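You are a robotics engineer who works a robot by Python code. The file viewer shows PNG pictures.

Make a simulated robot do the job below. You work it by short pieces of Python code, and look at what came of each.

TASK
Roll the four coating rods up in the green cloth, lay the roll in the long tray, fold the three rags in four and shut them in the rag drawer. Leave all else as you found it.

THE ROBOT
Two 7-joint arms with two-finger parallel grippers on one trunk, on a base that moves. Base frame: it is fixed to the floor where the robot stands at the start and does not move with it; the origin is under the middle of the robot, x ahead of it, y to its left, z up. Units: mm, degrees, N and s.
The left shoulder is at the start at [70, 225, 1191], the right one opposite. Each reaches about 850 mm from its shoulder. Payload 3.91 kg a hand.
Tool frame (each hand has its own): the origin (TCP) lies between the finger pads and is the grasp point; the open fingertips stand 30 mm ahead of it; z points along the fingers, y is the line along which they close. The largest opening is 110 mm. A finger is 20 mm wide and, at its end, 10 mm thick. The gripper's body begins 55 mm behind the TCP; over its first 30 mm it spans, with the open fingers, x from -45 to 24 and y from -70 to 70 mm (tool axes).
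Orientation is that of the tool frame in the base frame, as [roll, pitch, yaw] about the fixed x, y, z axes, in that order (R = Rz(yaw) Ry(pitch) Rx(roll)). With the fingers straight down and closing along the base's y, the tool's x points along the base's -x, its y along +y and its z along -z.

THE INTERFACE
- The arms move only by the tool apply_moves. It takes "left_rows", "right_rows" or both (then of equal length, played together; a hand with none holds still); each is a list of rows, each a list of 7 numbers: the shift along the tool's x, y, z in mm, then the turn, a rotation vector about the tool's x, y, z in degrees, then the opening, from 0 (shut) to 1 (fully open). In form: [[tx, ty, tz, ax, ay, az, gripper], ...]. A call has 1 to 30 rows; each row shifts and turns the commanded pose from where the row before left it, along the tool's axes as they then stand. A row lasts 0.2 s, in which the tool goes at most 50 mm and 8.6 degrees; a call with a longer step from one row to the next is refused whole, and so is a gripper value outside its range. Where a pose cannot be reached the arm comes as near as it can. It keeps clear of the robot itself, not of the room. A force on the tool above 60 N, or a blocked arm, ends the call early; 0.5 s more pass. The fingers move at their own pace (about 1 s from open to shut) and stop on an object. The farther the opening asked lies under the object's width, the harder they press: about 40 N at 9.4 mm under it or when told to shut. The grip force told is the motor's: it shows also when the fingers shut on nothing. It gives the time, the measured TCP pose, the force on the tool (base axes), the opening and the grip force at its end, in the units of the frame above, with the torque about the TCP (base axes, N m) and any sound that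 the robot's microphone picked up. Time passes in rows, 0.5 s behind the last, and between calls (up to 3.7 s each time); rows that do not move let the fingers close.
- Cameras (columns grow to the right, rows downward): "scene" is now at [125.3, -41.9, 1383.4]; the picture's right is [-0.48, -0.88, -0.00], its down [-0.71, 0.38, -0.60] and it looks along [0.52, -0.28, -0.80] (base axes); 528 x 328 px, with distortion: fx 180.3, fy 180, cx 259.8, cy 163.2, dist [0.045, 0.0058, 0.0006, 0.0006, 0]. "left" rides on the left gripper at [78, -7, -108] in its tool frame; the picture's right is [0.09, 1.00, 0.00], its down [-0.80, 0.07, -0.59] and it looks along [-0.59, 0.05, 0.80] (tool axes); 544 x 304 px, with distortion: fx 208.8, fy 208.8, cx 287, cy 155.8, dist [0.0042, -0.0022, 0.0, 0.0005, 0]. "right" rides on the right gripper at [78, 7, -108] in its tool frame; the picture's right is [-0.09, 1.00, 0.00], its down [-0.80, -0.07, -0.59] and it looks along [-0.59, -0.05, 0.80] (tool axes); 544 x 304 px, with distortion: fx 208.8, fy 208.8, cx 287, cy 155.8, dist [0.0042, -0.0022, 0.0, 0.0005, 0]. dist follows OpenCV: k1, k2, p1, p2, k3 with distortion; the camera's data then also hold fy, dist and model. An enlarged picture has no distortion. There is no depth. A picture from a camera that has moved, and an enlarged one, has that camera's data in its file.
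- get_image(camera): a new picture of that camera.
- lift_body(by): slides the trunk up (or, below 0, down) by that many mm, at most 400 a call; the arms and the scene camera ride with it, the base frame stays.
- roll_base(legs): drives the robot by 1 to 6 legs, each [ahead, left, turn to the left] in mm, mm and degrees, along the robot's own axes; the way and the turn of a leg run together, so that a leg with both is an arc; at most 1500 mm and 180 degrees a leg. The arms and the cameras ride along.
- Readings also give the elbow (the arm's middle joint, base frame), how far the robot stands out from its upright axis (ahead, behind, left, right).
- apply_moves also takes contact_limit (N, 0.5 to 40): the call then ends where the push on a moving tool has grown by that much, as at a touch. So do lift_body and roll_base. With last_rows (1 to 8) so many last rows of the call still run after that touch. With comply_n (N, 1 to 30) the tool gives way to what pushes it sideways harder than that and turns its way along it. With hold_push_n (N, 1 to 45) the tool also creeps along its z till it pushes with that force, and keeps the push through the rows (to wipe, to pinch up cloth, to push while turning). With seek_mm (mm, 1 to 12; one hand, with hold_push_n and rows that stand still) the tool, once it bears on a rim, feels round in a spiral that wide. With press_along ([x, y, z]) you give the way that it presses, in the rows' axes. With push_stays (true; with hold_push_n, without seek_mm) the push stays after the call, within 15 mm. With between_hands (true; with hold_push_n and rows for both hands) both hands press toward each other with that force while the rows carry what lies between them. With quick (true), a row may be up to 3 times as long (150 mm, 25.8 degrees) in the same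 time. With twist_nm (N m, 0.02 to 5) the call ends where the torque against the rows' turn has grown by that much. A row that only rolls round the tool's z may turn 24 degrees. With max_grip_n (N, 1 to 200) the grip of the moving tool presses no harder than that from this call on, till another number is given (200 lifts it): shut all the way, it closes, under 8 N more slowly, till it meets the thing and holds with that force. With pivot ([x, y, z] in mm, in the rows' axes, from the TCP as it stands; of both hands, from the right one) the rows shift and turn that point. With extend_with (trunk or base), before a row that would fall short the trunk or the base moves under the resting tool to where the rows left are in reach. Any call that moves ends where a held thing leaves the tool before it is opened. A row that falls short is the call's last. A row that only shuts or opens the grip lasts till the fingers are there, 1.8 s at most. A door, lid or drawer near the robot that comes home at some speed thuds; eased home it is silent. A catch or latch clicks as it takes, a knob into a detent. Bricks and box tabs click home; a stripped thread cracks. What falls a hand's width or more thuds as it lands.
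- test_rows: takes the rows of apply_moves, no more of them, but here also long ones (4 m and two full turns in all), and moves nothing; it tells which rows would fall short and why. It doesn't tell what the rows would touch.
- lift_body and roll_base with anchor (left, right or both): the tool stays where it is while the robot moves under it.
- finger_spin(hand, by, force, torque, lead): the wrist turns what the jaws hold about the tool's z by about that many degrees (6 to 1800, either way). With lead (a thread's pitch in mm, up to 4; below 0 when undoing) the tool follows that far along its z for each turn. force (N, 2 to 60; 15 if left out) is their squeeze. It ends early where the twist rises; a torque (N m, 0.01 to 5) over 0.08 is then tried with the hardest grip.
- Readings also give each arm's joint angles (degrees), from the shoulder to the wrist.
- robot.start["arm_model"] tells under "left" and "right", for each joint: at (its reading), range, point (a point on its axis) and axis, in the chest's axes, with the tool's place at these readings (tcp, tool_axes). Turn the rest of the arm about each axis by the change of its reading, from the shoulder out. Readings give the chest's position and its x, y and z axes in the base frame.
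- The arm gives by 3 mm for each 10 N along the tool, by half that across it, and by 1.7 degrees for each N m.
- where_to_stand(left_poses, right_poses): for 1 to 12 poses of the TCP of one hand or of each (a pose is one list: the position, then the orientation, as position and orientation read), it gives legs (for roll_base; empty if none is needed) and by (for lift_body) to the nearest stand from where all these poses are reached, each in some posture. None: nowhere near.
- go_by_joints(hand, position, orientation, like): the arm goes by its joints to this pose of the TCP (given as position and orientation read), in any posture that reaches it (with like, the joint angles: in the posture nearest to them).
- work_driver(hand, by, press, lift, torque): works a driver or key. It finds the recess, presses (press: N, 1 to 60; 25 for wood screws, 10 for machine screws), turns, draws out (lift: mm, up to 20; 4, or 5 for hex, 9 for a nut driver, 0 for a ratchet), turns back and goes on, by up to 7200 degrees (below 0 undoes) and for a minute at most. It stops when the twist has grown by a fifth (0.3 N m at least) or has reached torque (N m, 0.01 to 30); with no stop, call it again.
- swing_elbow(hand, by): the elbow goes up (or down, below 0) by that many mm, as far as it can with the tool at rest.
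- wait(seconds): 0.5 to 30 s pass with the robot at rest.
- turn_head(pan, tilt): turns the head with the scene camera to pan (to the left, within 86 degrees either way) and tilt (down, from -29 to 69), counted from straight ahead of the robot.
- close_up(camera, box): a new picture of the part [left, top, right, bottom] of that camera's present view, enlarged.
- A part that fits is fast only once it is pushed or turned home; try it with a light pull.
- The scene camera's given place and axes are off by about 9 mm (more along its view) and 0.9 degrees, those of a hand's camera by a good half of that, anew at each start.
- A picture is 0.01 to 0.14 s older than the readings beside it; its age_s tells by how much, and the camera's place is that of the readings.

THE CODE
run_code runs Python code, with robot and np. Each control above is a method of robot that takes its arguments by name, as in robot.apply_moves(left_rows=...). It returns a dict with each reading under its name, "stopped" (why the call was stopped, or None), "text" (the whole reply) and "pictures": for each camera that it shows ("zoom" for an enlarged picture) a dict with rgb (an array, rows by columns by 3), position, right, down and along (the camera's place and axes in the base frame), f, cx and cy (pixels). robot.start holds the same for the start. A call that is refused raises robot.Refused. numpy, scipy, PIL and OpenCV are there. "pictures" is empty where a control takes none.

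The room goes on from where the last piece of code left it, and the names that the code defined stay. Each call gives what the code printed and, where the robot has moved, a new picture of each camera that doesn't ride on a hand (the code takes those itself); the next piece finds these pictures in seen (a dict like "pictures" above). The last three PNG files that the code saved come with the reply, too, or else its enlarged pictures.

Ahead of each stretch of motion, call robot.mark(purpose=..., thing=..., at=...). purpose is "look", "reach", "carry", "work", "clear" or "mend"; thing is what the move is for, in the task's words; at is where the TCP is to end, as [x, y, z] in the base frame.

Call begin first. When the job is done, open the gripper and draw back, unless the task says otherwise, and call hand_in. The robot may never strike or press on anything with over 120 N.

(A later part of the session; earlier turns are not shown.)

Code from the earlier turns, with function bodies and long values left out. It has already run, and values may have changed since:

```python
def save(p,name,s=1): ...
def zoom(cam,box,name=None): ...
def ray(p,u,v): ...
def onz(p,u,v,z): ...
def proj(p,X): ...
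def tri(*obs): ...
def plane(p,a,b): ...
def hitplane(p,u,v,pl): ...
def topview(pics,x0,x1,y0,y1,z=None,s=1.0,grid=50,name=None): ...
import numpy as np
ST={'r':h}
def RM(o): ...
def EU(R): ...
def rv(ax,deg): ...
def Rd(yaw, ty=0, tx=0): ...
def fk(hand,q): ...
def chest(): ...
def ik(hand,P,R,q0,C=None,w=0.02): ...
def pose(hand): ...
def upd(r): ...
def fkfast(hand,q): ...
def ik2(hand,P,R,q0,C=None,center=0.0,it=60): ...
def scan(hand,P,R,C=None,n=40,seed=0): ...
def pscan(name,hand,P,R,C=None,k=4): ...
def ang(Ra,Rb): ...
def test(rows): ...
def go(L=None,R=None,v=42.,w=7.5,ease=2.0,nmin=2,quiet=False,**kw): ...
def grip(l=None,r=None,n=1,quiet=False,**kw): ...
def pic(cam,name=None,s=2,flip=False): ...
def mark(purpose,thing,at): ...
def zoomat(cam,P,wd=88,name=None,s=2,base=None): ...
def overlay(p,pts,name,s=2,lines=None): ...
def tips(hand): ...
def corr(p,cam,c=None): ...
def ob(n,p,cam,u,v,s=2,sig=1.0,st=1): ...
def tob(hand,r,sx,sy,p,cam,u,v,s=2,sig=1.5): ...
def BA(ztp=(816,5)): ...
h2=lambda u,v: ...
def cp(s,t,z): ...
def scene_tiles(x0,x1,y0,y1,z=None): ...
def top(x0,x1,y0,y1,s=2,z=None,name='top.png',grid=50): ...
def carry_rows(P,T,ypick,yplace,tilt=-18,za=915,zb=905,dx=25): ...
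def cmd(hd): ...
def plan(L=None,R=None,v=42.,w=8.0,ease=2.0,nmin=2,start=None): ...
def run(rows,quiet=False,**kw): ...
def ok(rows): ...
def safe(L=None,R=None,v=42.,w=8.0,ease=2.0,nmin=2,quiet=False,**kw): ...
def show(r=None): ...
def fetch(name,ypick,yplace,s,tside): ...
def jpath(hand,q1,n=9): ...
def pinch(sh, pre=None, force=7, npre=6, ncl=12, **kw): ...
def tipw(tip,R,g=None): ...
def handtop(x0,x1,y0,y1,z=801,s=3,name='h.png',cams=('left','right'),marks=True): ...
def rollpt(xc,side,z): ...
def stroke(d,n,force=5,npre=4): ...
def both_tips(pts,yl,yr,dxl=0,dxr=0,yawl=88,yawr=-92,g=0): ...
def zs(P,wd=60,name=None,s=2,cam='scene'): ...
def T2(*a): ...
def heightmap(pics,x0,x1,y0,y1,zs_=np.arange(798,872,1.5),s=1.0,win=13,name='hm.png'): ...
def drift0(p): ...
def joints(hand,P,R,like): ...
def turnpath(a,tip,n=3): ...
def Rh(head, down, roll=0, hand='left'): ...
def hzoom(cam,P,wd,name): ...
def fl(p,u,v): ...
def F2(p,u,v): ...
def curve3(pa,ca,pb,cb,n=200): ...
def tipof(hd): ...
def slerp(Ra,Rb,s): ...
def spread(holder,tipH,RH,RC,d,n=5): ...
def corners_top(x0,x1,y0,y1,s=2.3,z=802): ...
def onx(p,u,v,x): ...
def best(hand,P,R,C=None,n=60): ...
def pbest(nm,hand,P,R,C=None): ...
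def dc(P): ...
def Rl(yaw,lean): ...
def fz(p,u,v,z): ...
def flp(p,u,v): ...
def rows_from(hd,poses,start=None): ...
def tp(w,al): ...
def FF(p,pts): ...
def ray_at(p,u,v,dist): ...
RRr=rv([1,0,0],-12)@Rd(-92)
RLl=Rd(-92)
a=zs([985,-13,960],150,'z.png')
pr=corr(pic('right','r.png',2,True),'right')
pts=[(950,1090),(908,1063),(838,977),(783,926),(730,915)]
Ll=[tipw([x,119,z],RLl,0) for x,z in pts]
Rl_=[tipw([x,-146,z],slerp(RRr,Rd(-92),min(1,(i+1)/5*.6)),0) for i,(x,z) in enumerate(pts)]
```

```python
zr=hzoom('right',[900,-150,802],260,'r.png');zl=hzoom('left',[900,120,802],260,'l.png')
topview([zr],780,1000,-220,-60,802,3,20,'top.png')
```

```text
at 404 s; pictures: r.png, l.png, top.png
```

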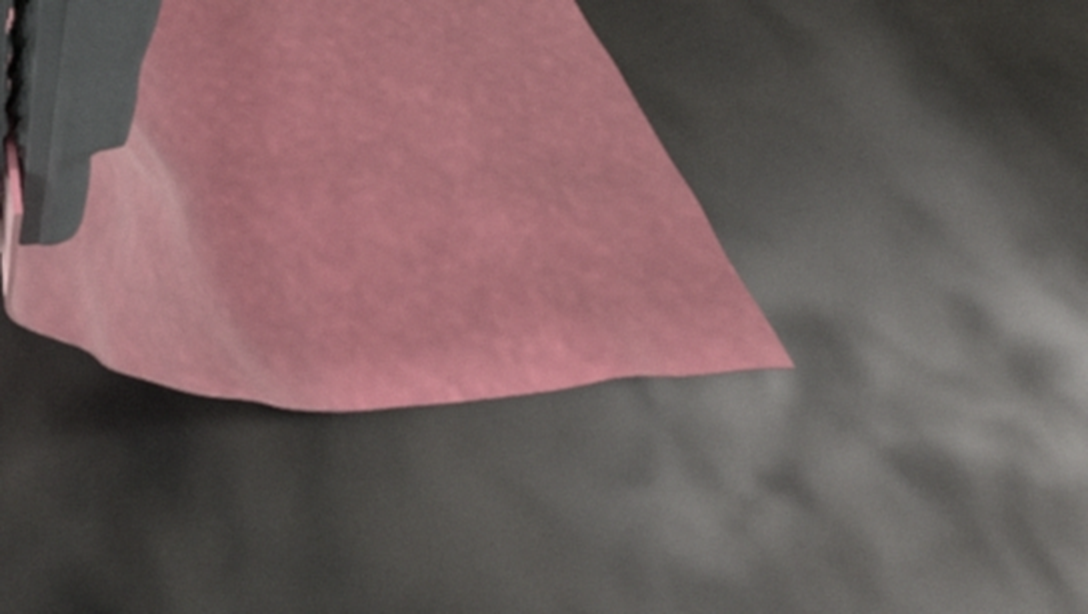

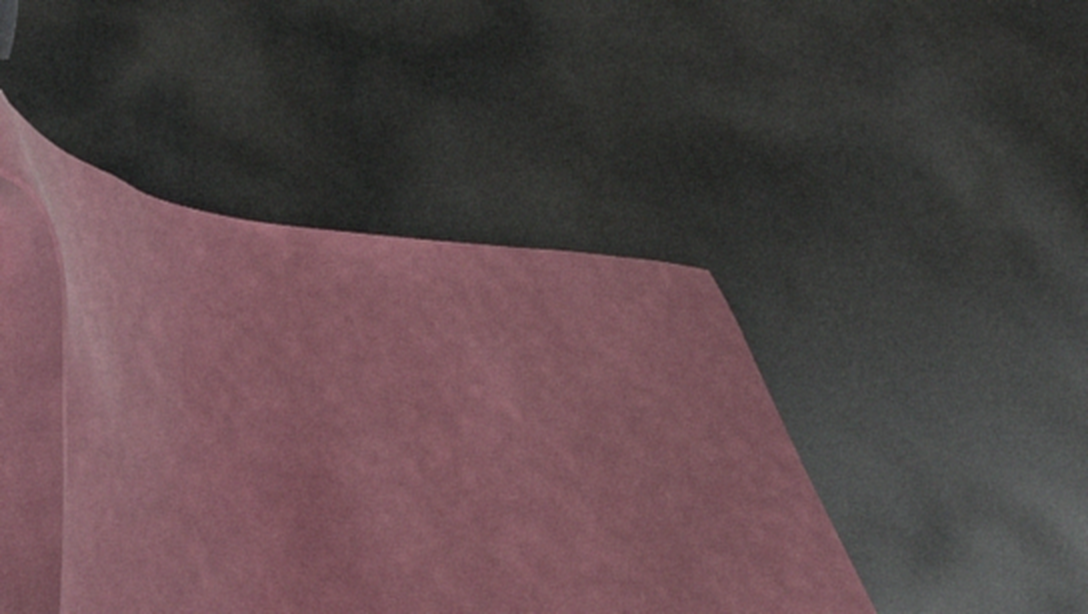

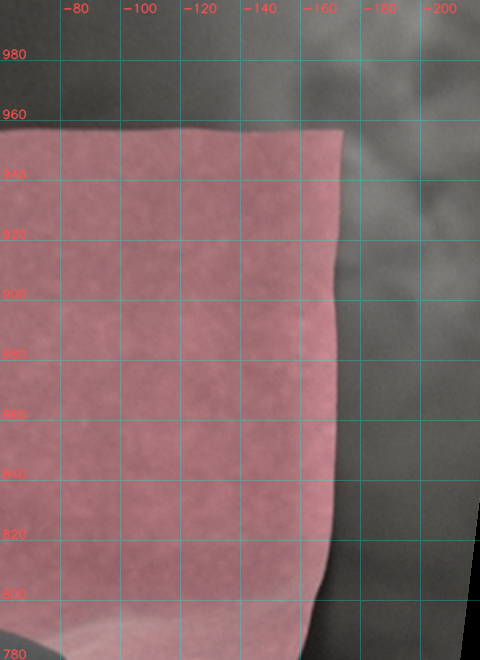

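```python
RLf=rv([-.707,.707,0],10)@Rd(-47);RRf=rv([1,0,0],-3)@rv([0,1,0],10)@Rd(-90)
print(RLf[:,2],RRf[:,2])
RL0=pose('left')[1];RR0=pose('right')[1]
pts=[(770,915,.2),(840,892,.5),(900,852,.8),(928,824,1),(937,812,1)]
Lf=[tipw([x+3*s,119-.5*s,z],slerp(RL0,RLf,s),0) for x,z,s in pts]
Rf=[tipw([x-2*s,-146-12*s,z],slerp(RR0,RRf,s),0) for x,z,s in pts]
mark('work','pink rag',Rf[-1][0])
safe(Lf,Rf,v=28,w=7)
zr=hzoom('right',[930,-160,805],170,'r.png');zl=hzoom('left',[935,115,805],170,'l.png');a=zs([880,-20,802],130,'z.png')
```

```text
[-0.1 -0.1 -1. ] [-0.2 -0.1 -1. ]
l [944.2, 122.0, 840.7] [170.1, -0.6, -47.1] F [0.0, 0.8, 1.4] w 1.7 g 37.1 q [64, 10, -117, 42, -51, 13, -97]
r [940.7, -156.1, 841.7] [170.0, -3.2, -90.0] F [-0.4, 0.7, -0.9] w 1.9 g 39.8 q [66, 4, -127, 37, -56, 17, 44]
t 407.2 base [439.2, -1.0, -0.2] chest z 1424.8 []
at 407 s; pictures: scene, r.png, l.png, z.png
```

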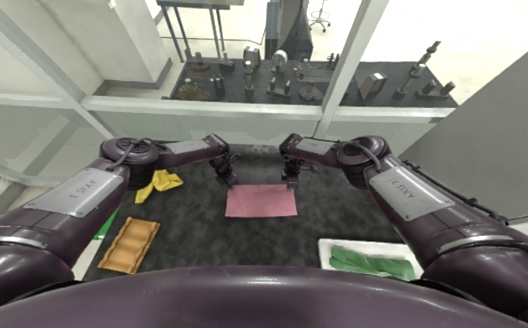

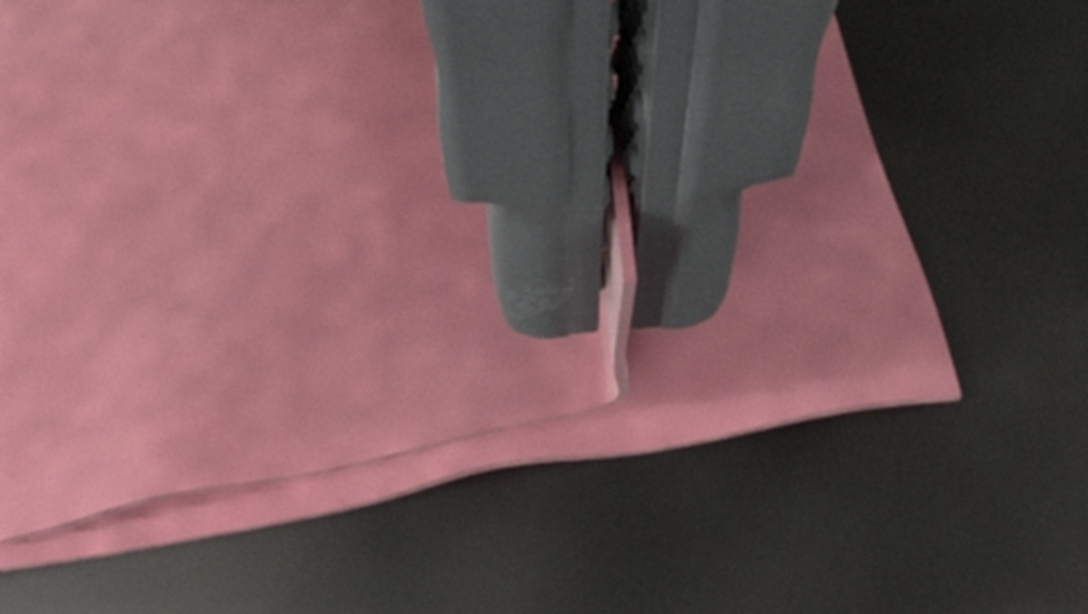

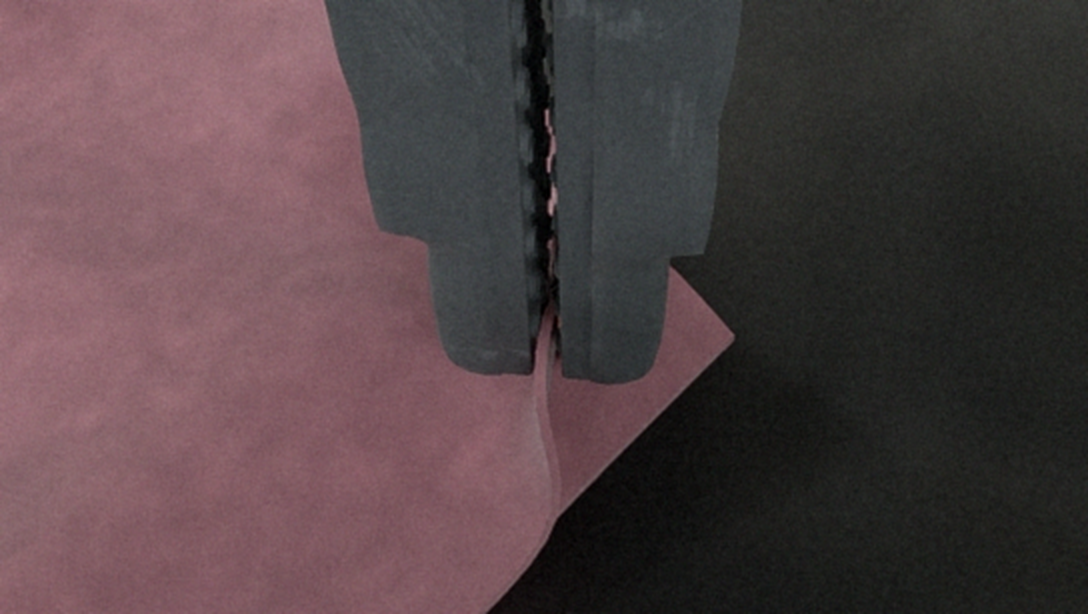

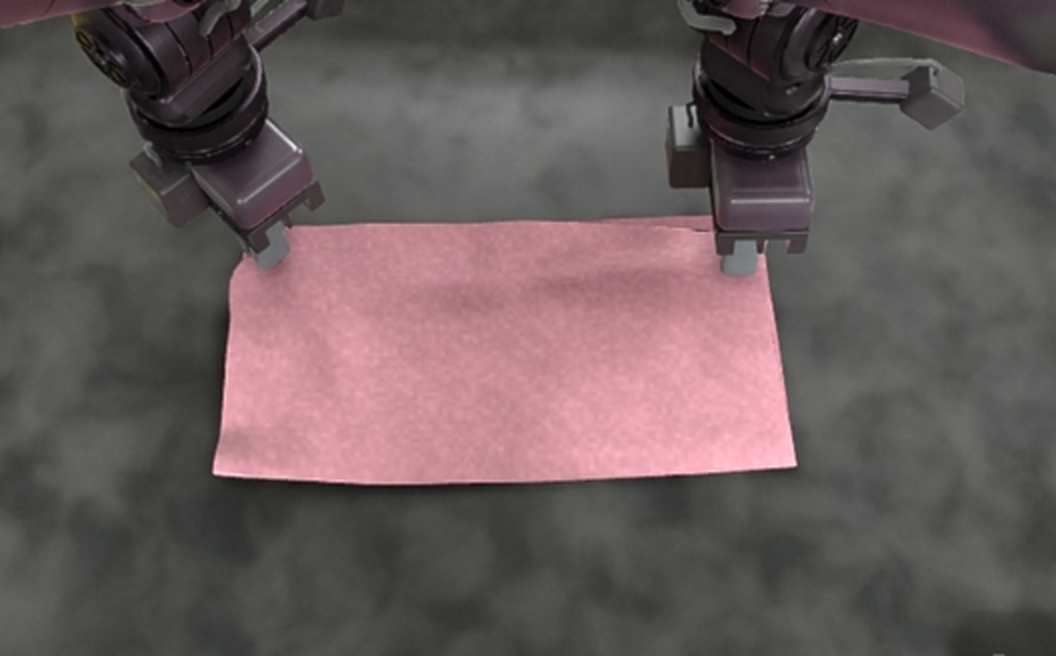

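```python
mark('clear','pink rag',[900,-80,900])
grip(l=46,r=46,n=1,quiet=True)
PL,RL=pose('left');PR,RR_=pose('right')
safe([(PL+[3,3,32],RL,46),(np.array([935,190,905.]),Rd(-25),46),(np.array([905,275,925.]),Rd(10),46)],
     [(PR+[4,0,32],RR_,46),(np.array([915,-140,900.]),Rd(-115),56),(np.array([880,-110,900.]),Rd(-150),64)],v=36,w=8.3)
corners_top(770,990,-210,170,s=2.6,z=803)
```

```text
l [904.3, 275.3, 925.6] [-180.0, 0.2, 9.8] F [0.5, 1.1, 1.9] w 45.6 g 0.1 q [68, 47, -103, 82, -59, -11, -46]
r [880.2, -110.4, 900.4] [179.9, 0.1, -149.9] F [-1.1, -0.2, -3.0] w 62.7 g 0.1 q [64, 26, -102, 79, -61, -19, 111]
t 412.4 base [439.2, -1.0, -0.2] chest z 1425.2 []
at 412 s; pictures: scene, top.png
```

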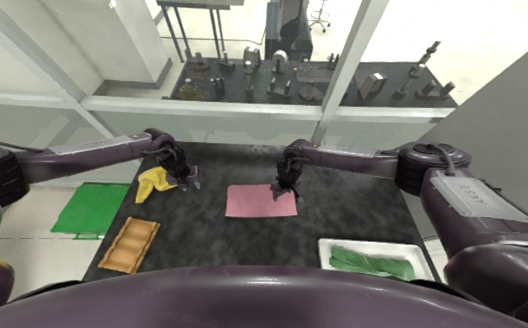

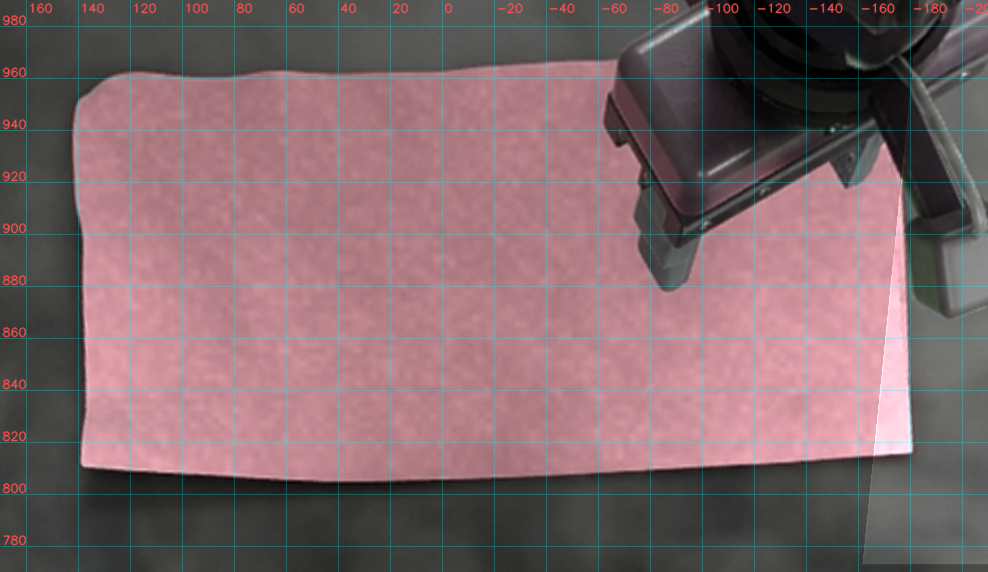

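```python
a=zs([945,125,805],40,'z.png');zr=hzoom('right',[940,-150,805],240,'r.png');zl=hzoom('left',[945,135,805],130,'l.png')
```

```text
at 412 s; pictures: z.png, r.png, l.png
```

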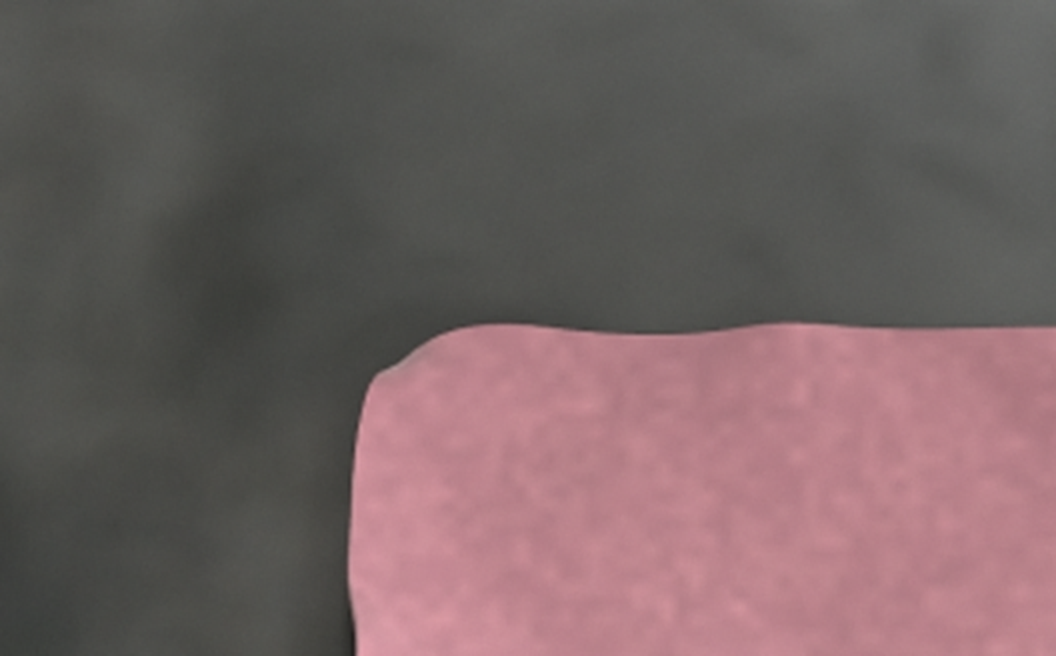

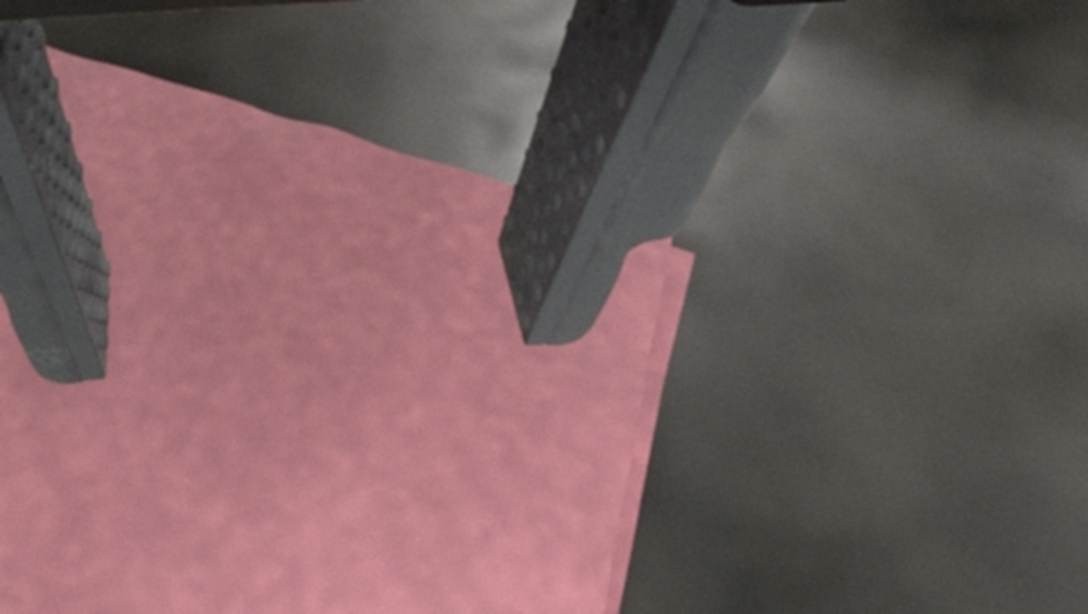

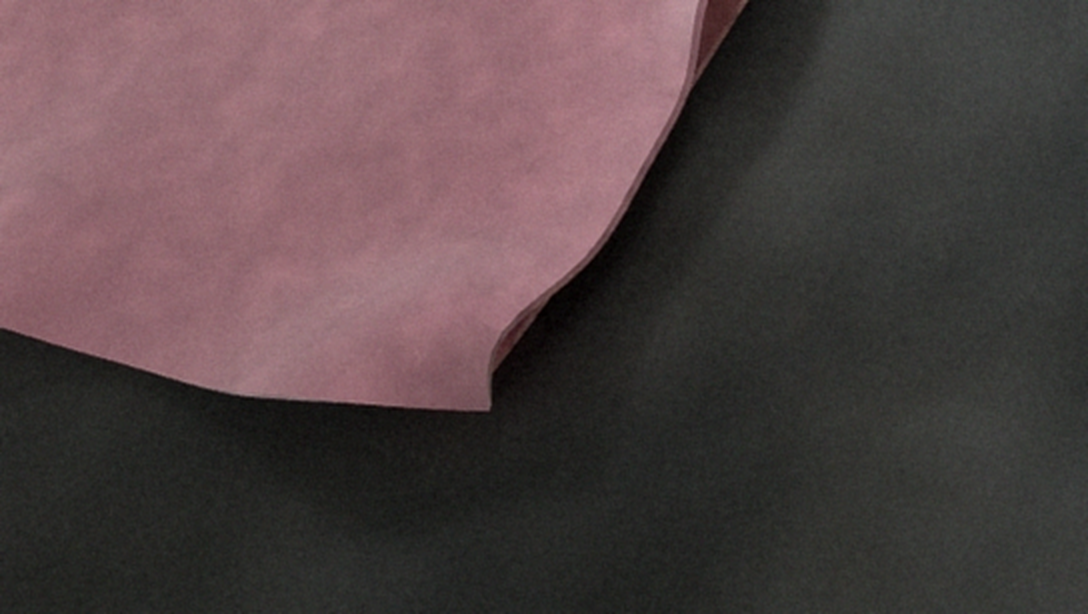

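```python
p1=ST['white1'][1]
for uv in [(880,330),(985,258),(1086,345)]: print(uv,fz(p1,*uv,0))
print('right rim',fz(p1,822,255,750),fz(p1,1055,600,750),'left rim',fz(p1,255,290,750),fz(p1,140,600,750))
Cp=np.array([869,-20.5]);Rw=Rd(181)
def Rl(yaw,lean): return rv([0,0,1],yaw-180)@rv([1,0,0],lean)@Rd(180)
X=312
Wp=[(np.array([870,-45,868.]),Rd(188),60),(np.array([*Cp,838.]),Rw,60)]
Wc=[tipw([865,-25,870],Rw,0),tipw([835,-90,975],Rw,0),tipw([740,-300,1010],Rl(180,0),0),tipw([560,-540,1005],Rl(178,-8),0),tipw([400,-670,950],Rl(178,-18),0),tipw([X+8,-690,880],Rl(178,-24),0)]
Wd=[tipw([X,-660,840],Rl(178,-25),0),tipw([X,-590,822],Rl(178,-25),0),tipw([X,-530,785],Rl(178,-25),0),tipw([X,-495,730],Rl(178,-25),0),tipw([X,-470,697],Rl(178,-25),0),tipw([X,-440,682],Rl(178,-25),0)]
def long_rows(hd,W):
    return {hd+'_rows':rows_from(hd,W)}
print(robot.test_rows(**long_rows('right',Wp+Wc+Wd))['text'])
for w in Wc[2:]+Wd[::2]+Wd[-1:]: pbest(str(w[0]),'right',w[0],w[1])
```

```text
(880, 330) [  840.5 -1429.3     0. ]
(985, 258) [ 1043.4 -1916.2     0. ]
(1086, 345) [  732.1 -1942.7     0. ]
right rim [ 531.4 -605.3  750. ] [ 340.3 -595.2  750. ] left rim [ 546.3 -227.9  750. ] [ 385.7 -220.4  750. ]
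every row is in reach
[ 740. -300. 1040.] ([-53, 118, 15, 130, -47, -11, 142], [637.0, -485.0, 1498.0], 13)
[ 560.1 -535.8 1034.7] ([99, 28, 120, 120, 51, -15, 130], [767.0, -376.0, 1454.0], 24)
[ 400.3 -660.7  978.5] ([-22, 104, -95, 94, 26, -8, 96], [530.0, -517.0, 1479.0], 43)
[ 320.4 -677.8  907.4] ([-25, 84, -100, 73, 32, -16, 99], [486.0, -518.0, 1381.0], 41)
[ 312.4 -647.3  867.2] ([-27, 77, -96, 71, 30, -20, 97], [470.0, -509.0, 1351.0], 39)
[ 312.4 -517.3  812.2] ([-27, 67, -93, 79, 31, -36, 86], [450.0, -490.0, 1305.0], 39)
[ 312.4 -457.3  724.2] ([-17, 48, -102, 61, 24, -39, 95], [446.0, -433.0, 1222.0], 45)
[ 312.4 -427.3  709.2] ([-17, 44, -101, 58, 23, -41, 94], [441.0, -415.0, 1207.0], 46)
at 412 s; pictures: scene
```

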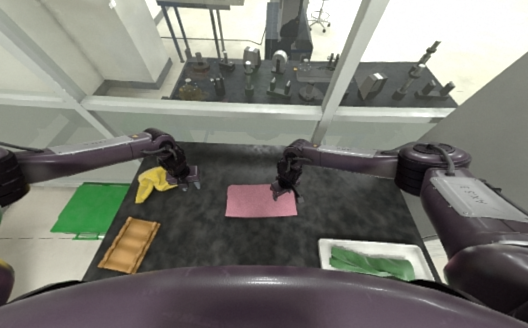

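```python
mark('reach','pink rag',[*Cp,832])
safe(None,[(np.array([872,-55,875.]),Rd(192),60),(np.array([*Cp,850.]),Rw,60),(np.array([*Cp,839.]),Rw,60)],v=34,w=8.3,quiet=True)
mark('work','pink rag',[*Cp,832])
pinch({'right':[0,-0.8,0]},{'right':[0,-0.4,0]},npre=4,ncl=9)
pic('right','r.png',2,True);a=zs([*Cp,803],120,'z.png')
```

```text
l [904.0, 275.3, 925.7] [-180.0, 0.2, 9.8] F [0.0, 1.1, 1.1] w 45.6 g 0.1 q [68, 47, -102, 82, -59, -11, -46]
r [869.5, -20.9, 831.9] [-180.0, 0.3, -179.2] F [0.5, 1.3, 5.2] w 3.2 g 15.5 q [52, 7, -98, 56, -57, -24, 134]
t 429.1 base [439.2, -1.0, -0.2] chest z 1424.3 []
at 429 s; pictures: scene, r.png, z.png
```

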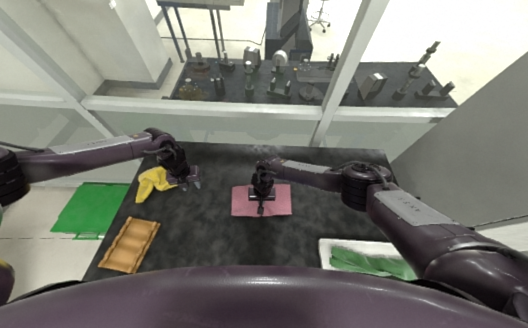

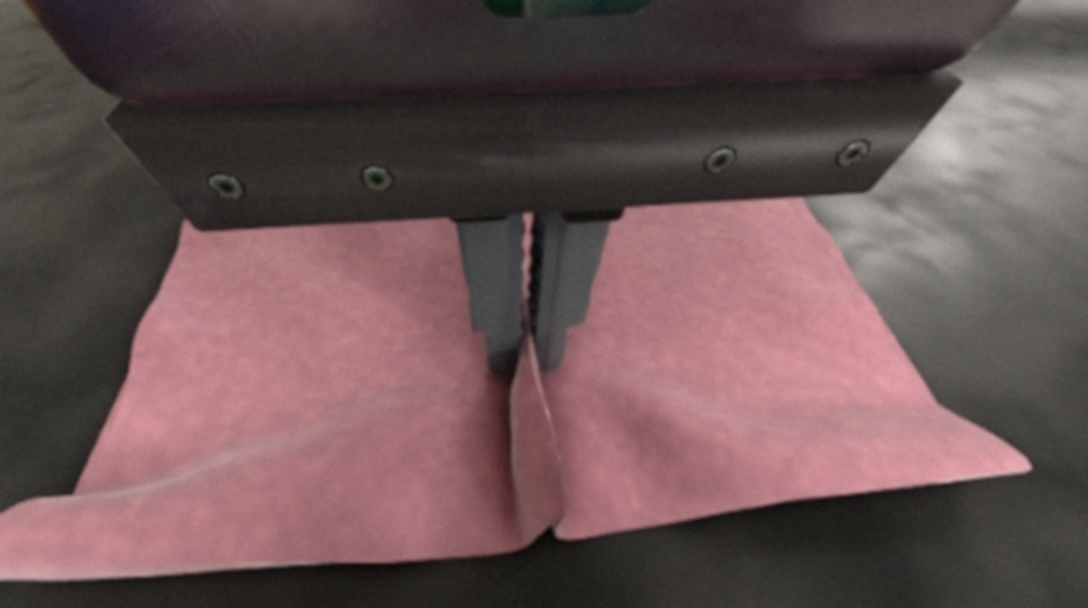

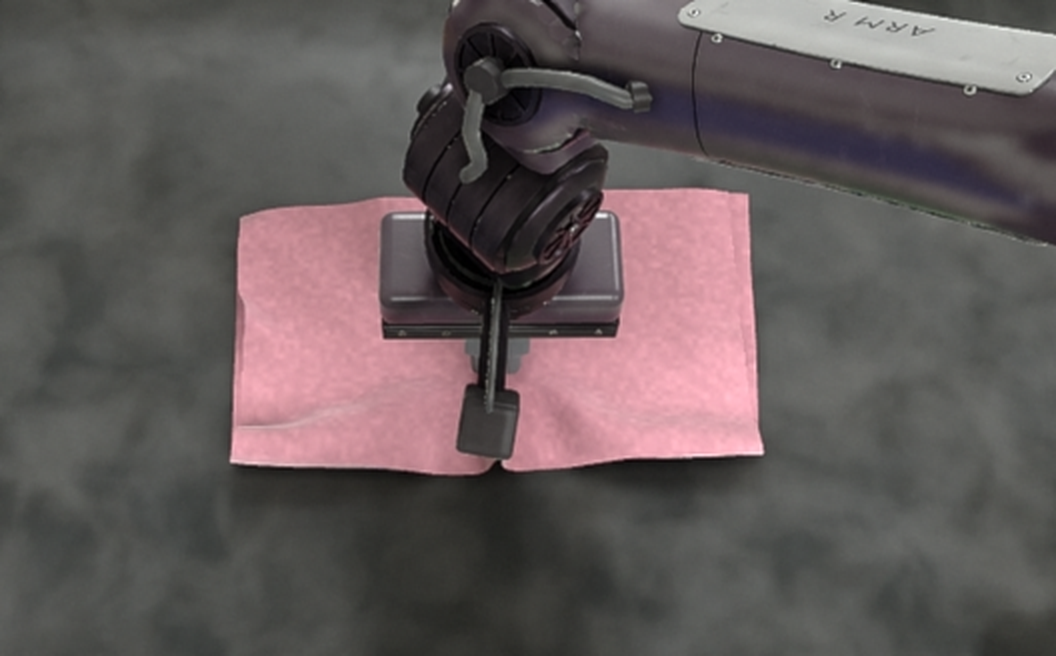

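```python
t=tipof('right');zr=hzoom('right',t+[-25,0,5],150,'r.png');a=zs(t+[-20,0,0],45,'z.png');zl=hzoom('left',t+[30,0,0],150,'l.png')
print(ST['r']['text'][:200]);print({k:v for k,v in ST['r'].items() if k in('stopped',)});print(ST['r']['text'][-500:])
```

```text
time_s: 429.1
left_position: [904.0, 275.3, 925.7]
left_orientation: [-180.0, 0.2, 9.8]
left_force: [0.0, 1.1, 1.1]
left_mean force: [0.05, 0.96, 0.97]
left_torque: [-0.15, 0.11, 0.02]
left_width: 45.
{'stopped': None}
 0.05, 0.18]
right_width: 3.2
right_gripper_force: 15.5
right_joint angles: [52.5, 7.4, -97.7, 56.2, -57.4, -23.9, 133.7]
right_elbow: [744.0, -244.0, 1240.0]
right joints allow a turn about the tool's z of: [160.0, -340.0]
trunk travel left (down, up): [-920.0, 20.0]
robot x, y, heading: [439.2, -1.0, -0.2]
stands out: [570.0, 260.0, 500.0, 320.0]
chest position: [442.5, 1.9, 1424.3]
chest axes: [[1.0, 0.0007, -0.0034], [-0.0007, 1.0, -0.0013], [0.0034, 0.0013, 1.0]]
head pan, tilt: [0.0, 57.9]
at 429 s; pictures: r.png, z.png, l.png
```

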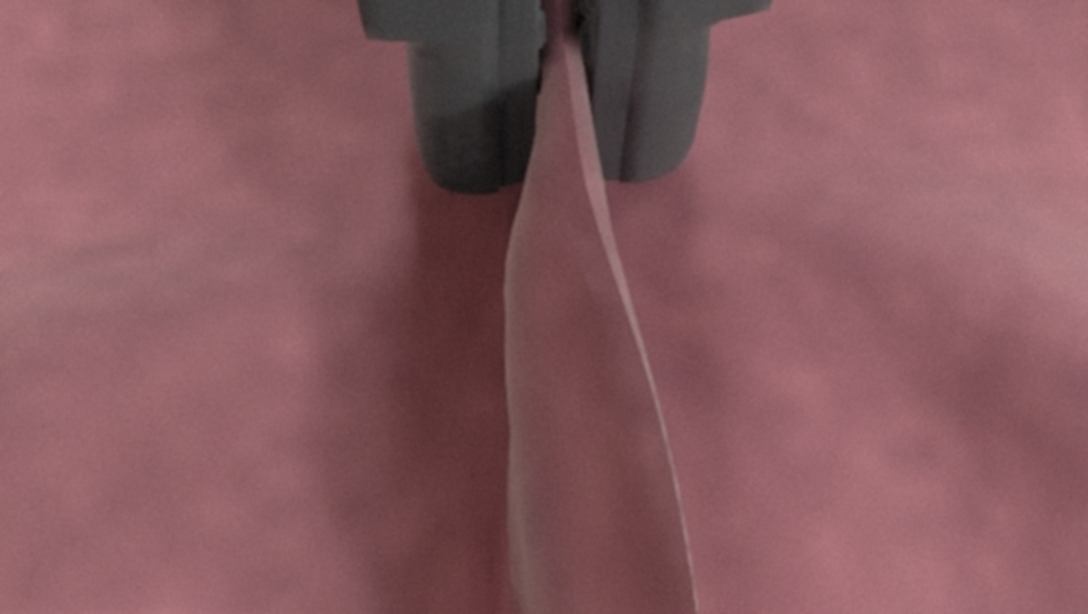

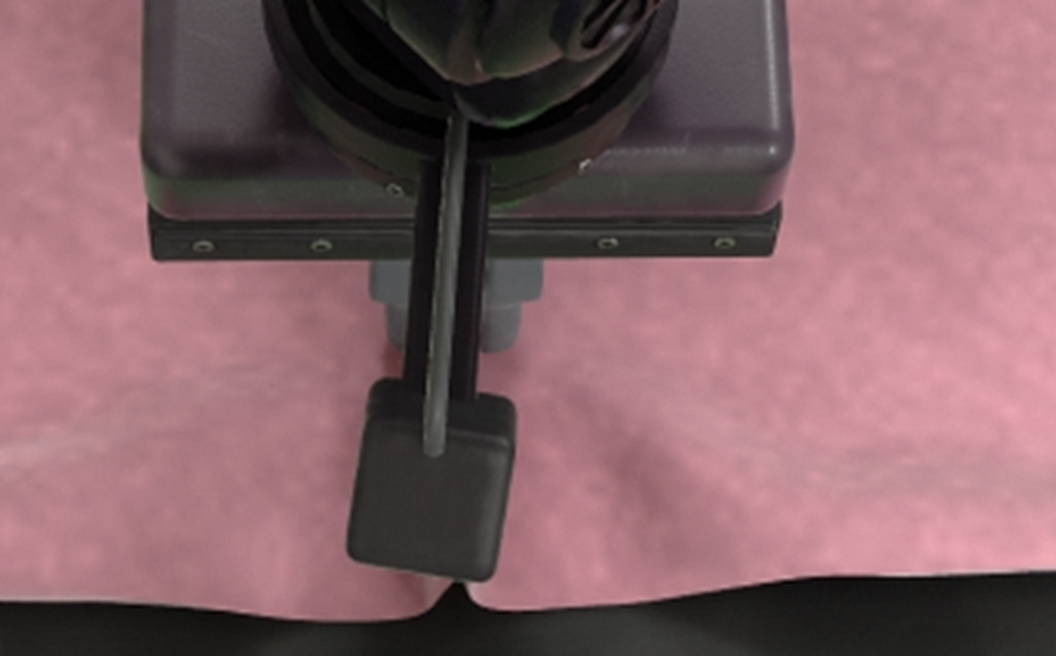

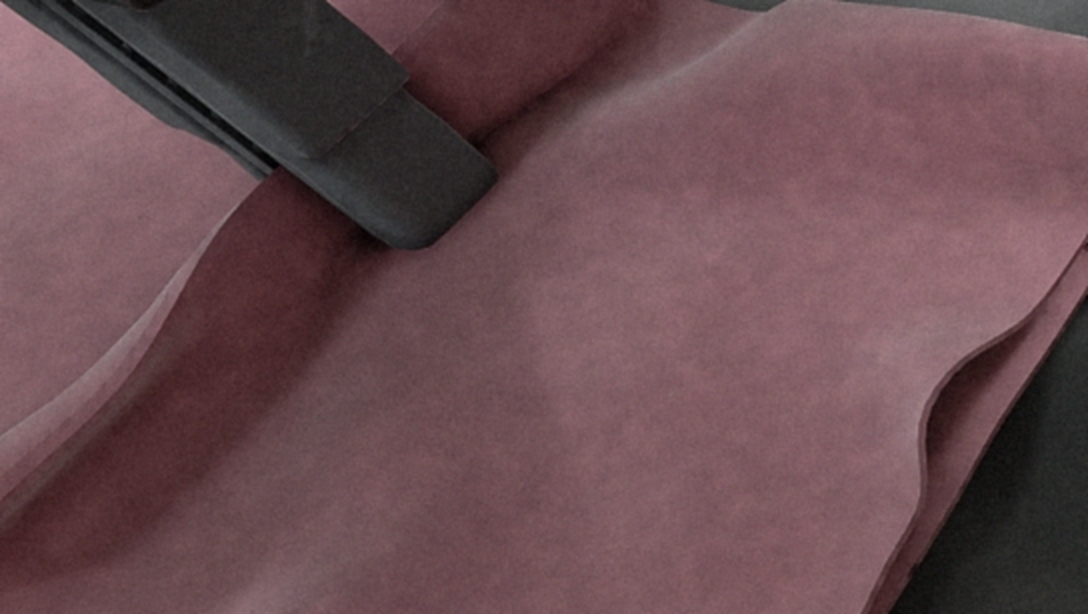

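```python
mark('carry','pink rag',[312,-427,709])
safe(None,[tipw([868,-22,850],Rw,0),tipw([864,-27,890],Rw,0)],v=24)
t=tipof('right');pic('right','r.png',2,True);a=zs(t+[0,0,-40],90,'z.png');zl=hzoom('left',t+[30,0,-50],230,'l.png')
```

```text
l [904.6, 275.2, 925.6] [-180.0, 0.2, 9.8] F [-0.3, 1.0, 1.2] w 45.6 g 0.0 q [68, 47, -102, 82, -60, -11, -46]
r [863.7, -28.4, 917.1] [-179.9, -0.4, -178.8] F [-0.4, -0.8, -0.8] w 3.2 g 14.6 q [58, 15, -92, 75, -71, -26, 145]
t 431.2 base [439.2, -1.0, -0.2] chest z 1424.0 []
at 431 s; pictures: scene, r.png, z.png, l.png
```

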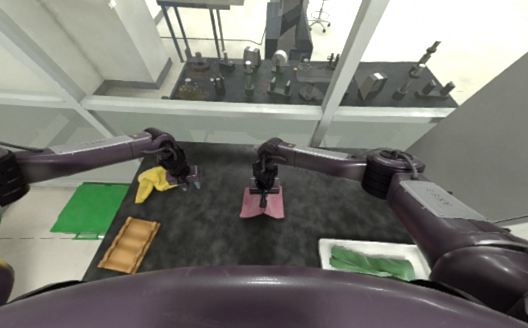

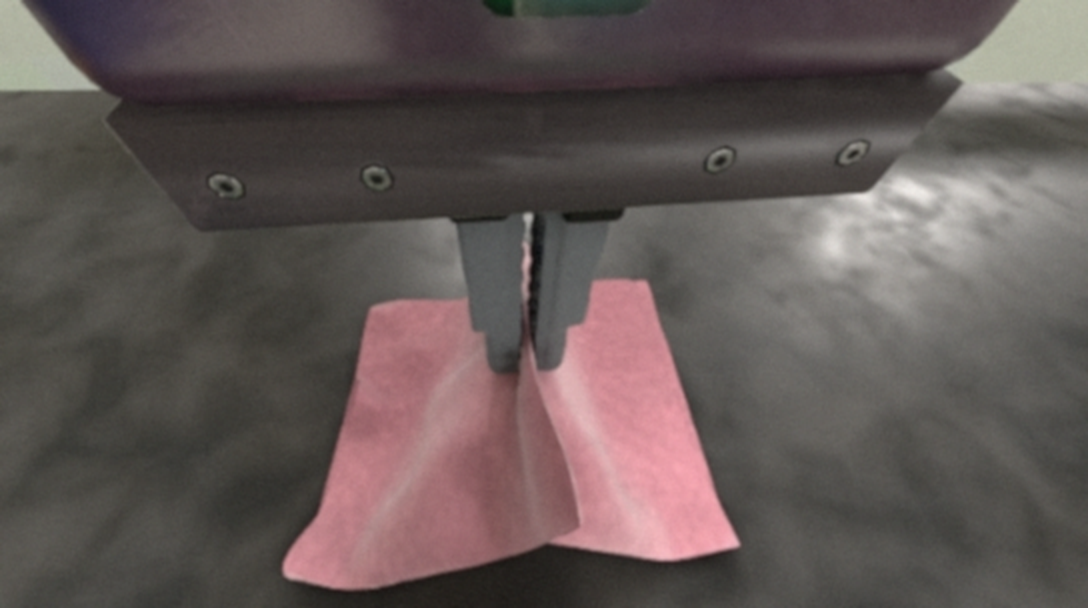

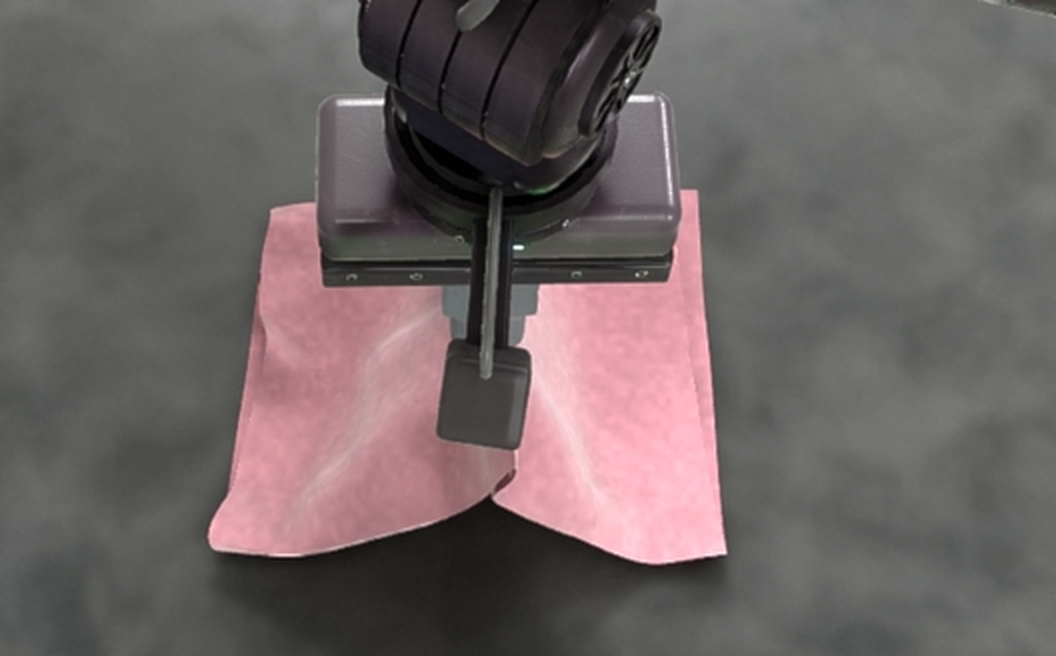

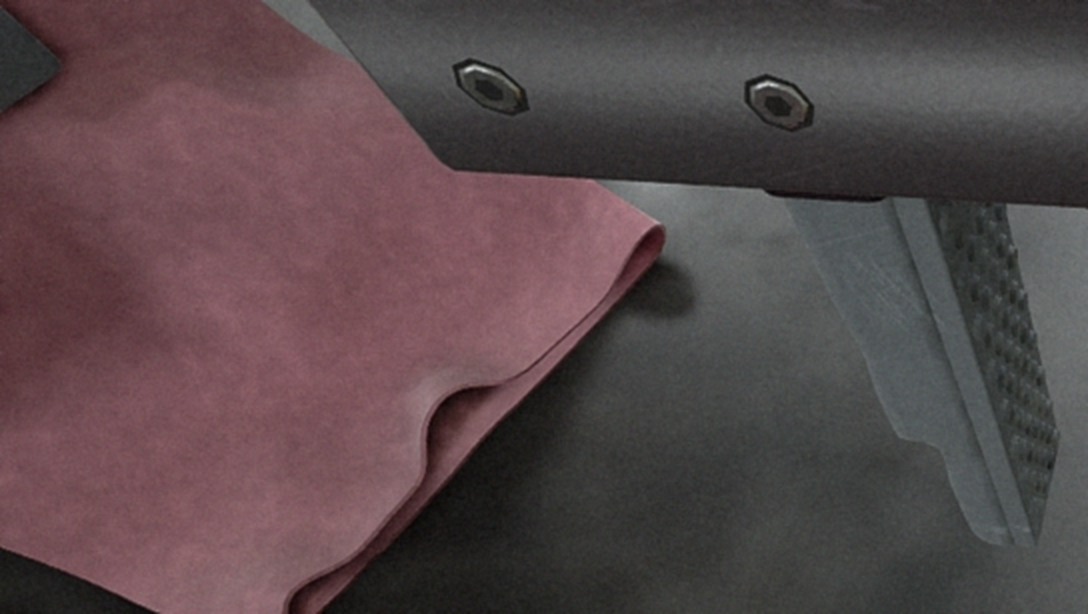

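```python
Wc=[tipw([850,-50,950],Rw,0),tipw([820,-130,995],Rw,0),tipw([740,-300,1012],Rl(180,0),0),tipw([560,-540,1008],Rl(178,-8),0),tipw([410,-665,965],Rl(178,-16),0),tipw([X+10,-690,915],Rl(178,-22),0),tipw([X+2,-688,870],Rl(178,-24),0)]
safe(None,Wc,v=46)
ph=corr(pic('right','r.png',2,True),'right')
```

```text
l [904.8, 273.1, 926.1] [-179.8, 0.2, 10.3] F [0.1, 0.6, 1.1] w 45.6 g 0.0 q [68, 46, -103, 81, -59, -10, -46]
r [316.0, -681.1, 895.5] [-156.3, -0.3, 178.1] F [0.8, -0.6, -1.6] w 3.2 g 14.6 q [101, 147, -147, 73, -17, -7, 24]
t 436.9 base [439.2, -1.0, -0.2] chest z 1424.6 []
at 437 s; pictures: scene, r.png
```

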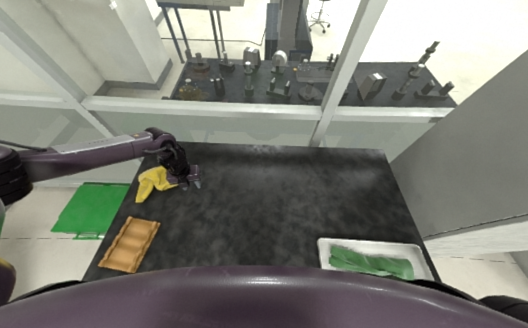

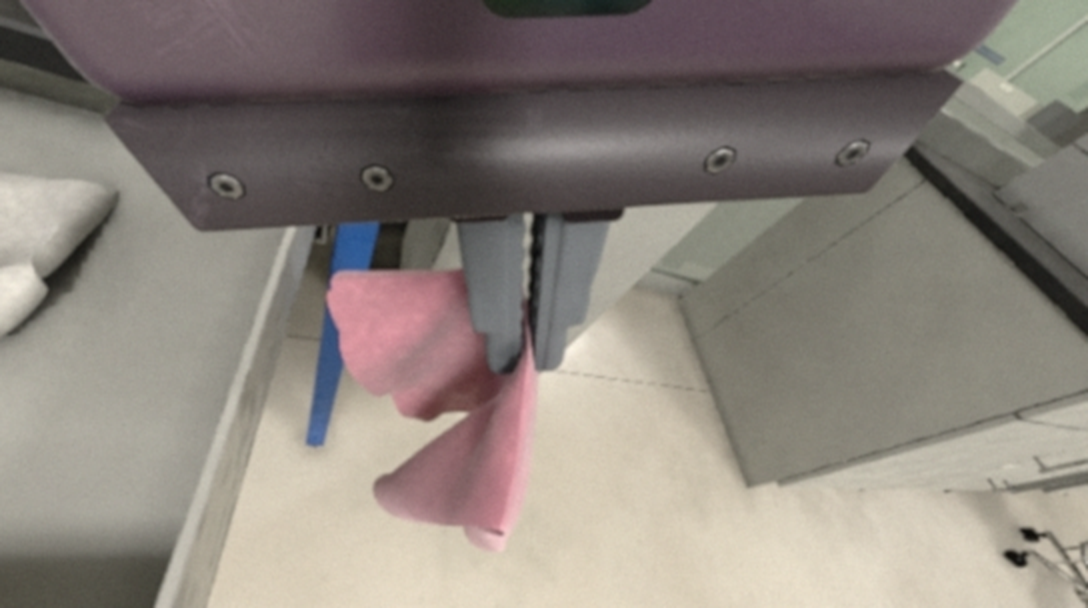

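```python
print(ST['r']['right_elbow'],ST['r']['text'][-420:])
print('rim',fz(ph,290,230,750),fz(ph,158,605,750),fz(ph,298,230,750),fz(ph,170,605,750))
Wd=[tipw([X,-655,842],Rl(178,-25),0),tipw([X,-590,826],Rl(178,-25),0),tipw([X,-535,795],Rl(178,-25),0),tipw([X,-498,740],Rl(178,-25),0),tipw([X,-472,700],Rl(178,-25),0),tipw([X,-445,686],Rl(178,-25),0)]
rows=plan(None,Wd,v=28);print(len(rows['right_rows']),robot.test_rows(**rows)['text'])
for s_ in scan('right',*pose('right'),None,30): print(np.round(s_[0]).astype(int),np.round(s_[1]),round(s_[2]))
```

```text
[271.0, -399.0, 1360.0] [101.4, 146.7, -146.9, 73.1, -17.4, -6.7, 24.4]
right_elbow: [271.0, -399.0, 1360.0]
right joints allow a turn about the tool's z of: [0.0, 0.0]
trunk travel left (down, up): [-919.0, 21.0]
robot x, y, heading: [439.2, -1.0, -0.2]
stands out: [570.0, 260.0, 500.0, 710.0]
chest position: [439.9, -1.5, 1424.6]
chest axes: [[1.0, 0.0007, -0.0015], [-0.0007, 1.0, 0.001], [0.0015, -0.001, 1.0]]
head pan, tilt: [0.0, 57.9]
rim [ 457.3 -595.   750. ] [ 255.  -584.8  750. ] [ 458.7 -599.6  750. ] [ 254.5 -588.7  750. ]
14 right hand would fall short: row 1, 2, 3, 4, 5, 6, 7, 8, 9, 10, 11, 12, 13, 14 (row 1: joint 2, 3 at its end (1 is at the shoulder); short by 9.0 mm and 0.0 degrees; another posture of the arm reaches the last pose; with extend_with the robot looks for a place from which the rows are in reach)
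[ -9   8 117  72 -27 -58 -88] [ 450. -283. 1136.] 30
[-11   8 116  71 -28 -57 -86] [ 444. -281. 1137.] 31
[   4   14  128   73   -4  -62 -123] [ 517. -311. 1138.] 19
[-26   6 100  69 -39 -47 -57] [ 373. -275. 1161.] 29
[  17   27  139   72   25  -59 -167] [ 568. -374. 1172.] 5
[-34   7  91  69 -41 -40 -45] [ 341. -278. 1180.] 30
[-36   7  89  69 -41 -39 -43] [ 336. -280. 1185.] 30
[-36   7  89  69 -41 -39 -42] [ 333. -280. 1186.] 30
[-39   8  85  69 -42 -36 -37] [ 322. -283. 1196.] 27
[ 22  37 147  70  35 -52 172] [ 579. -413. 1203.] 0
[ 22  37 147  70  35 -52 172] [ 579. -413. 1203.] 0
[ 22  37 147  70  35 -52 172] [ 579. -413. 1203.] 0
[-45   9  78  69 -41 -31 -29] [ 303. -292. 1215.] 21
[-47  10  75  69 -40 -30 -26] [ 298. -295. 1221.] 19
[-54  13  66  70 -38 -24 -16] [ 279. -310. 1249.] 12
[-54  13  66  70 -38 -24 -16] [ 279. -310. 1250.] 12
[-55  14  65  70 -37 -23 -14] [ 276. -313. 1254.] 11
[-57  14  63  70 -37 -22 -12] [ 274. -316. 1260.] 9
[-62  18  56  71 -33 -18  -4] [ 265. -333. 1284.] 4
[-62  18  55  71 -33 -17  -3] [ 265. -334. 1285.] 4
[-63  19  54  71 -33 -17  -2] [ 264. -336. 1288.] 3
[-64  20  53  71 -32 -16   0] [ 263. -341. 1294.] 2
[ 102  146 -147   73  -18   -7   24] [ 272. -399. 1358.] 0
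[ -12   82 -115   71   32  -16  102] [ 486. -518. 1366.] 32
[-26  82 -99  71  31 -15  99] [ 478. -518. 1372.] 40
[150  98  86  71  30 -14  99] [ 476. -518. 1373.] 20
[-45  82 -77  71  29 -13  96] [ 467. -518. 1378.] 21
[-51  81 -68  71  28 -13  95] [ 463. -518. 1381.] 15
[-64  80 -52  72  27 -11  91] [ 453. -517. 1386.] 2
at 439 s; pictures: scene
```

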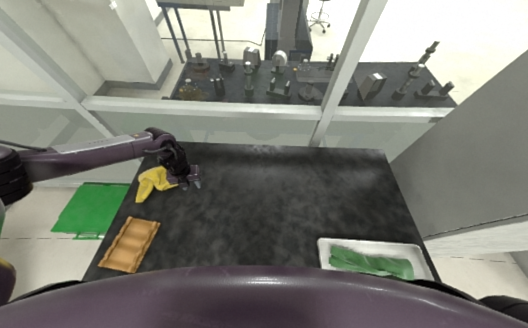

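```python
qA=[-26,82,-99,71,31,-15,99]
jpath('right',qA,11)
for q in ([-64,80,-52,72,27,-11,91],[-12,82,-115,71,32,-16,102]):
    print();jpath('right',q,6)
for dz in (60,-60):
    pass
```

```text
0.0 [ 314. -680.  897.] [-0.  -0.4 -0.9] [ 271. -398. 1360.]
0.1 [ 289. -759.  981.] [-0.1 -0.6 -0.8] [ 284. -425. 1414.]
0.2 [ 299. -820. 1054.] [-0.1 -0.7 -0.7] [ 312. -450. 1459.]
0.3 [ 335. -862. 1103.] [-0.1 -0.7 -0.7] [ 349. -471. 1490.]
0.4 [ 382. -884. 1122.] [-0.  -0.8 -0.6] [ 391. -490. 1505.]
0.5 [ 426. -886. 1111.] [ 0.  -0.8 -0.6] [ 432. -504. 1504.]
0.6 [ 454. -870. 1075.] [ 0.1 -0.7 -0.7] [ 467. -515. 1490.]
0.7 [ 458. -839. 1024.] [ 0.1 -0.7 -0.7] [ 491. -521. 1464.]
0.8 [ 434. -794.  970.] [ 0.1 -0.6 -0.8] [ 501. -524. 1432.]
0.9 [ 384. -741.  925.] [ 0.  -0.5 -0.9] [ 496. -523. 1400.]
1.0 [ 313. -681.  897.] [-0.  -0.4 -0.9] [ 478. -518. 1372.]

0.0 [ 314. -680.  897.] [-0.  -0.4 -0.9] [ 271. -398. 1360.]
0.2 [ 321. -860. 1118.] [-0.1 -0.7 -0.7] [ 322. -453. 1486.]
0.4 [ 472. -915. 1182.] [ 0.1 -0.8 -0.6] [ 425. -493. 1531.]
0.6 [ 564. -865. 1073.] [ 0.2 -0.7 -0.7] [ 505. -517. 1492.]
0.8 [ 498. -764.  934.] [ 0.1 -0.5 -0.9] [ 512. -524. 1421.]
1.0 [ 322. -675.  891.] [-0.  -0.4 -0.9] [ 452. -517. 1385.]

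0.0 [ 314. -680.  897.] [-0.  -0.4 -0.9] [ 271. -398. 1360.]
0.2 [ 297. -805. 1031.] [-0.1 -0.6 -0.8] [ 310. -449. 1449.]
0.4 [ 361. -866. 1094.] [-0.1 -0.7 -0.7] [ 382. -489. 1493.]
0.6 [ 423. -860. 1062.] [ 0.  -0.7 -0.7] [ 455. -514. 1483.]
0.8 [ 415. -794.  973.] [ 0.1 -0.6 -0.8] [ 495. -524. 1432.]
1.0 [ 318. -684.  898.] [-0.  -0.4 -0.9] [ 487. -518. 1369.]
at 439 s; pictures: none, as the robot has not moved
```

```python
def devi(hand,q1,n=15):
    q0=np.array(ST['r'][hand+'_joint angles']);c,A=chest();ps=[A@fkfast(hand,q0+(np.array(q1)-q0)*s)[0]+c for s in np.linspace(0,1,n)]
    a,b=ps[0],ps[-1];d=b-a;L=max(d@d,1e-6)
    return max(np.linalg.norm(p-(a+d*np.clip((p-a)@d/L,0,1))) for p in ps),min(p[2] for p in ps)
for tip,ln in (([X+2,-688,870],-24),([X+2,-680,850],-25),([X+10,-720,900],-25),([X+30,-700,920],-20)):
    P,R,_=tipw(tip,Rl(178,ln),0)
    o=[s_ for s_ in scan('right',P,R,None,120) if 60<s_[0][1]<120 and s_[0][2]<0 and s_[2]>4]
    o.sort(key=lambda s_:devi('right',s_[0])[0])
    for s_ in o[:2]: print(tip,np.round(s_[0]).astype(int),np.round(s_[1]),round(s_[2]),np.round(devi('right',s_[0])))
```

```text
[314, -688, 870] [  10   79 -143   72   35  -20  107] [ 503. -516. 1355.] 4 [218. 897.]
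[314, -688, 870] [  -5   81 -124   72   33  -18  103] [ 491. -518. 1365.] 23 [260. 897.]
[314, -680, 850] [   7   75 -141   70   34  -23  109] [ 503. -511. 1337.] 6 [227. 877.]
[314, -680, 850] [  -7   78 -122   70   32  -21  104] [ 488. -514. 1348.] 25 [268. 877.]
[322, -720, 900] [  -2   86 -126   72   33  -14  103] [ 494. -522. 1388.] 21 [218. 897.]
[322, -720, 900] [  -6   86 -122   72   33  -14  103] [ 493. -522. 1389.] 25 [229. 897.]
[342, -700, 920] [   3   94 -125   80   31   -8   97] [ 495. -524. 1429.] 22 [186. 897.]
[342, -700, 920] [   1   94 -124   80   31   -8   97] [ 496. -524. 1428.] 23 [191. 897.]
at 439 s; pictures: none, as the robot has not moved
```

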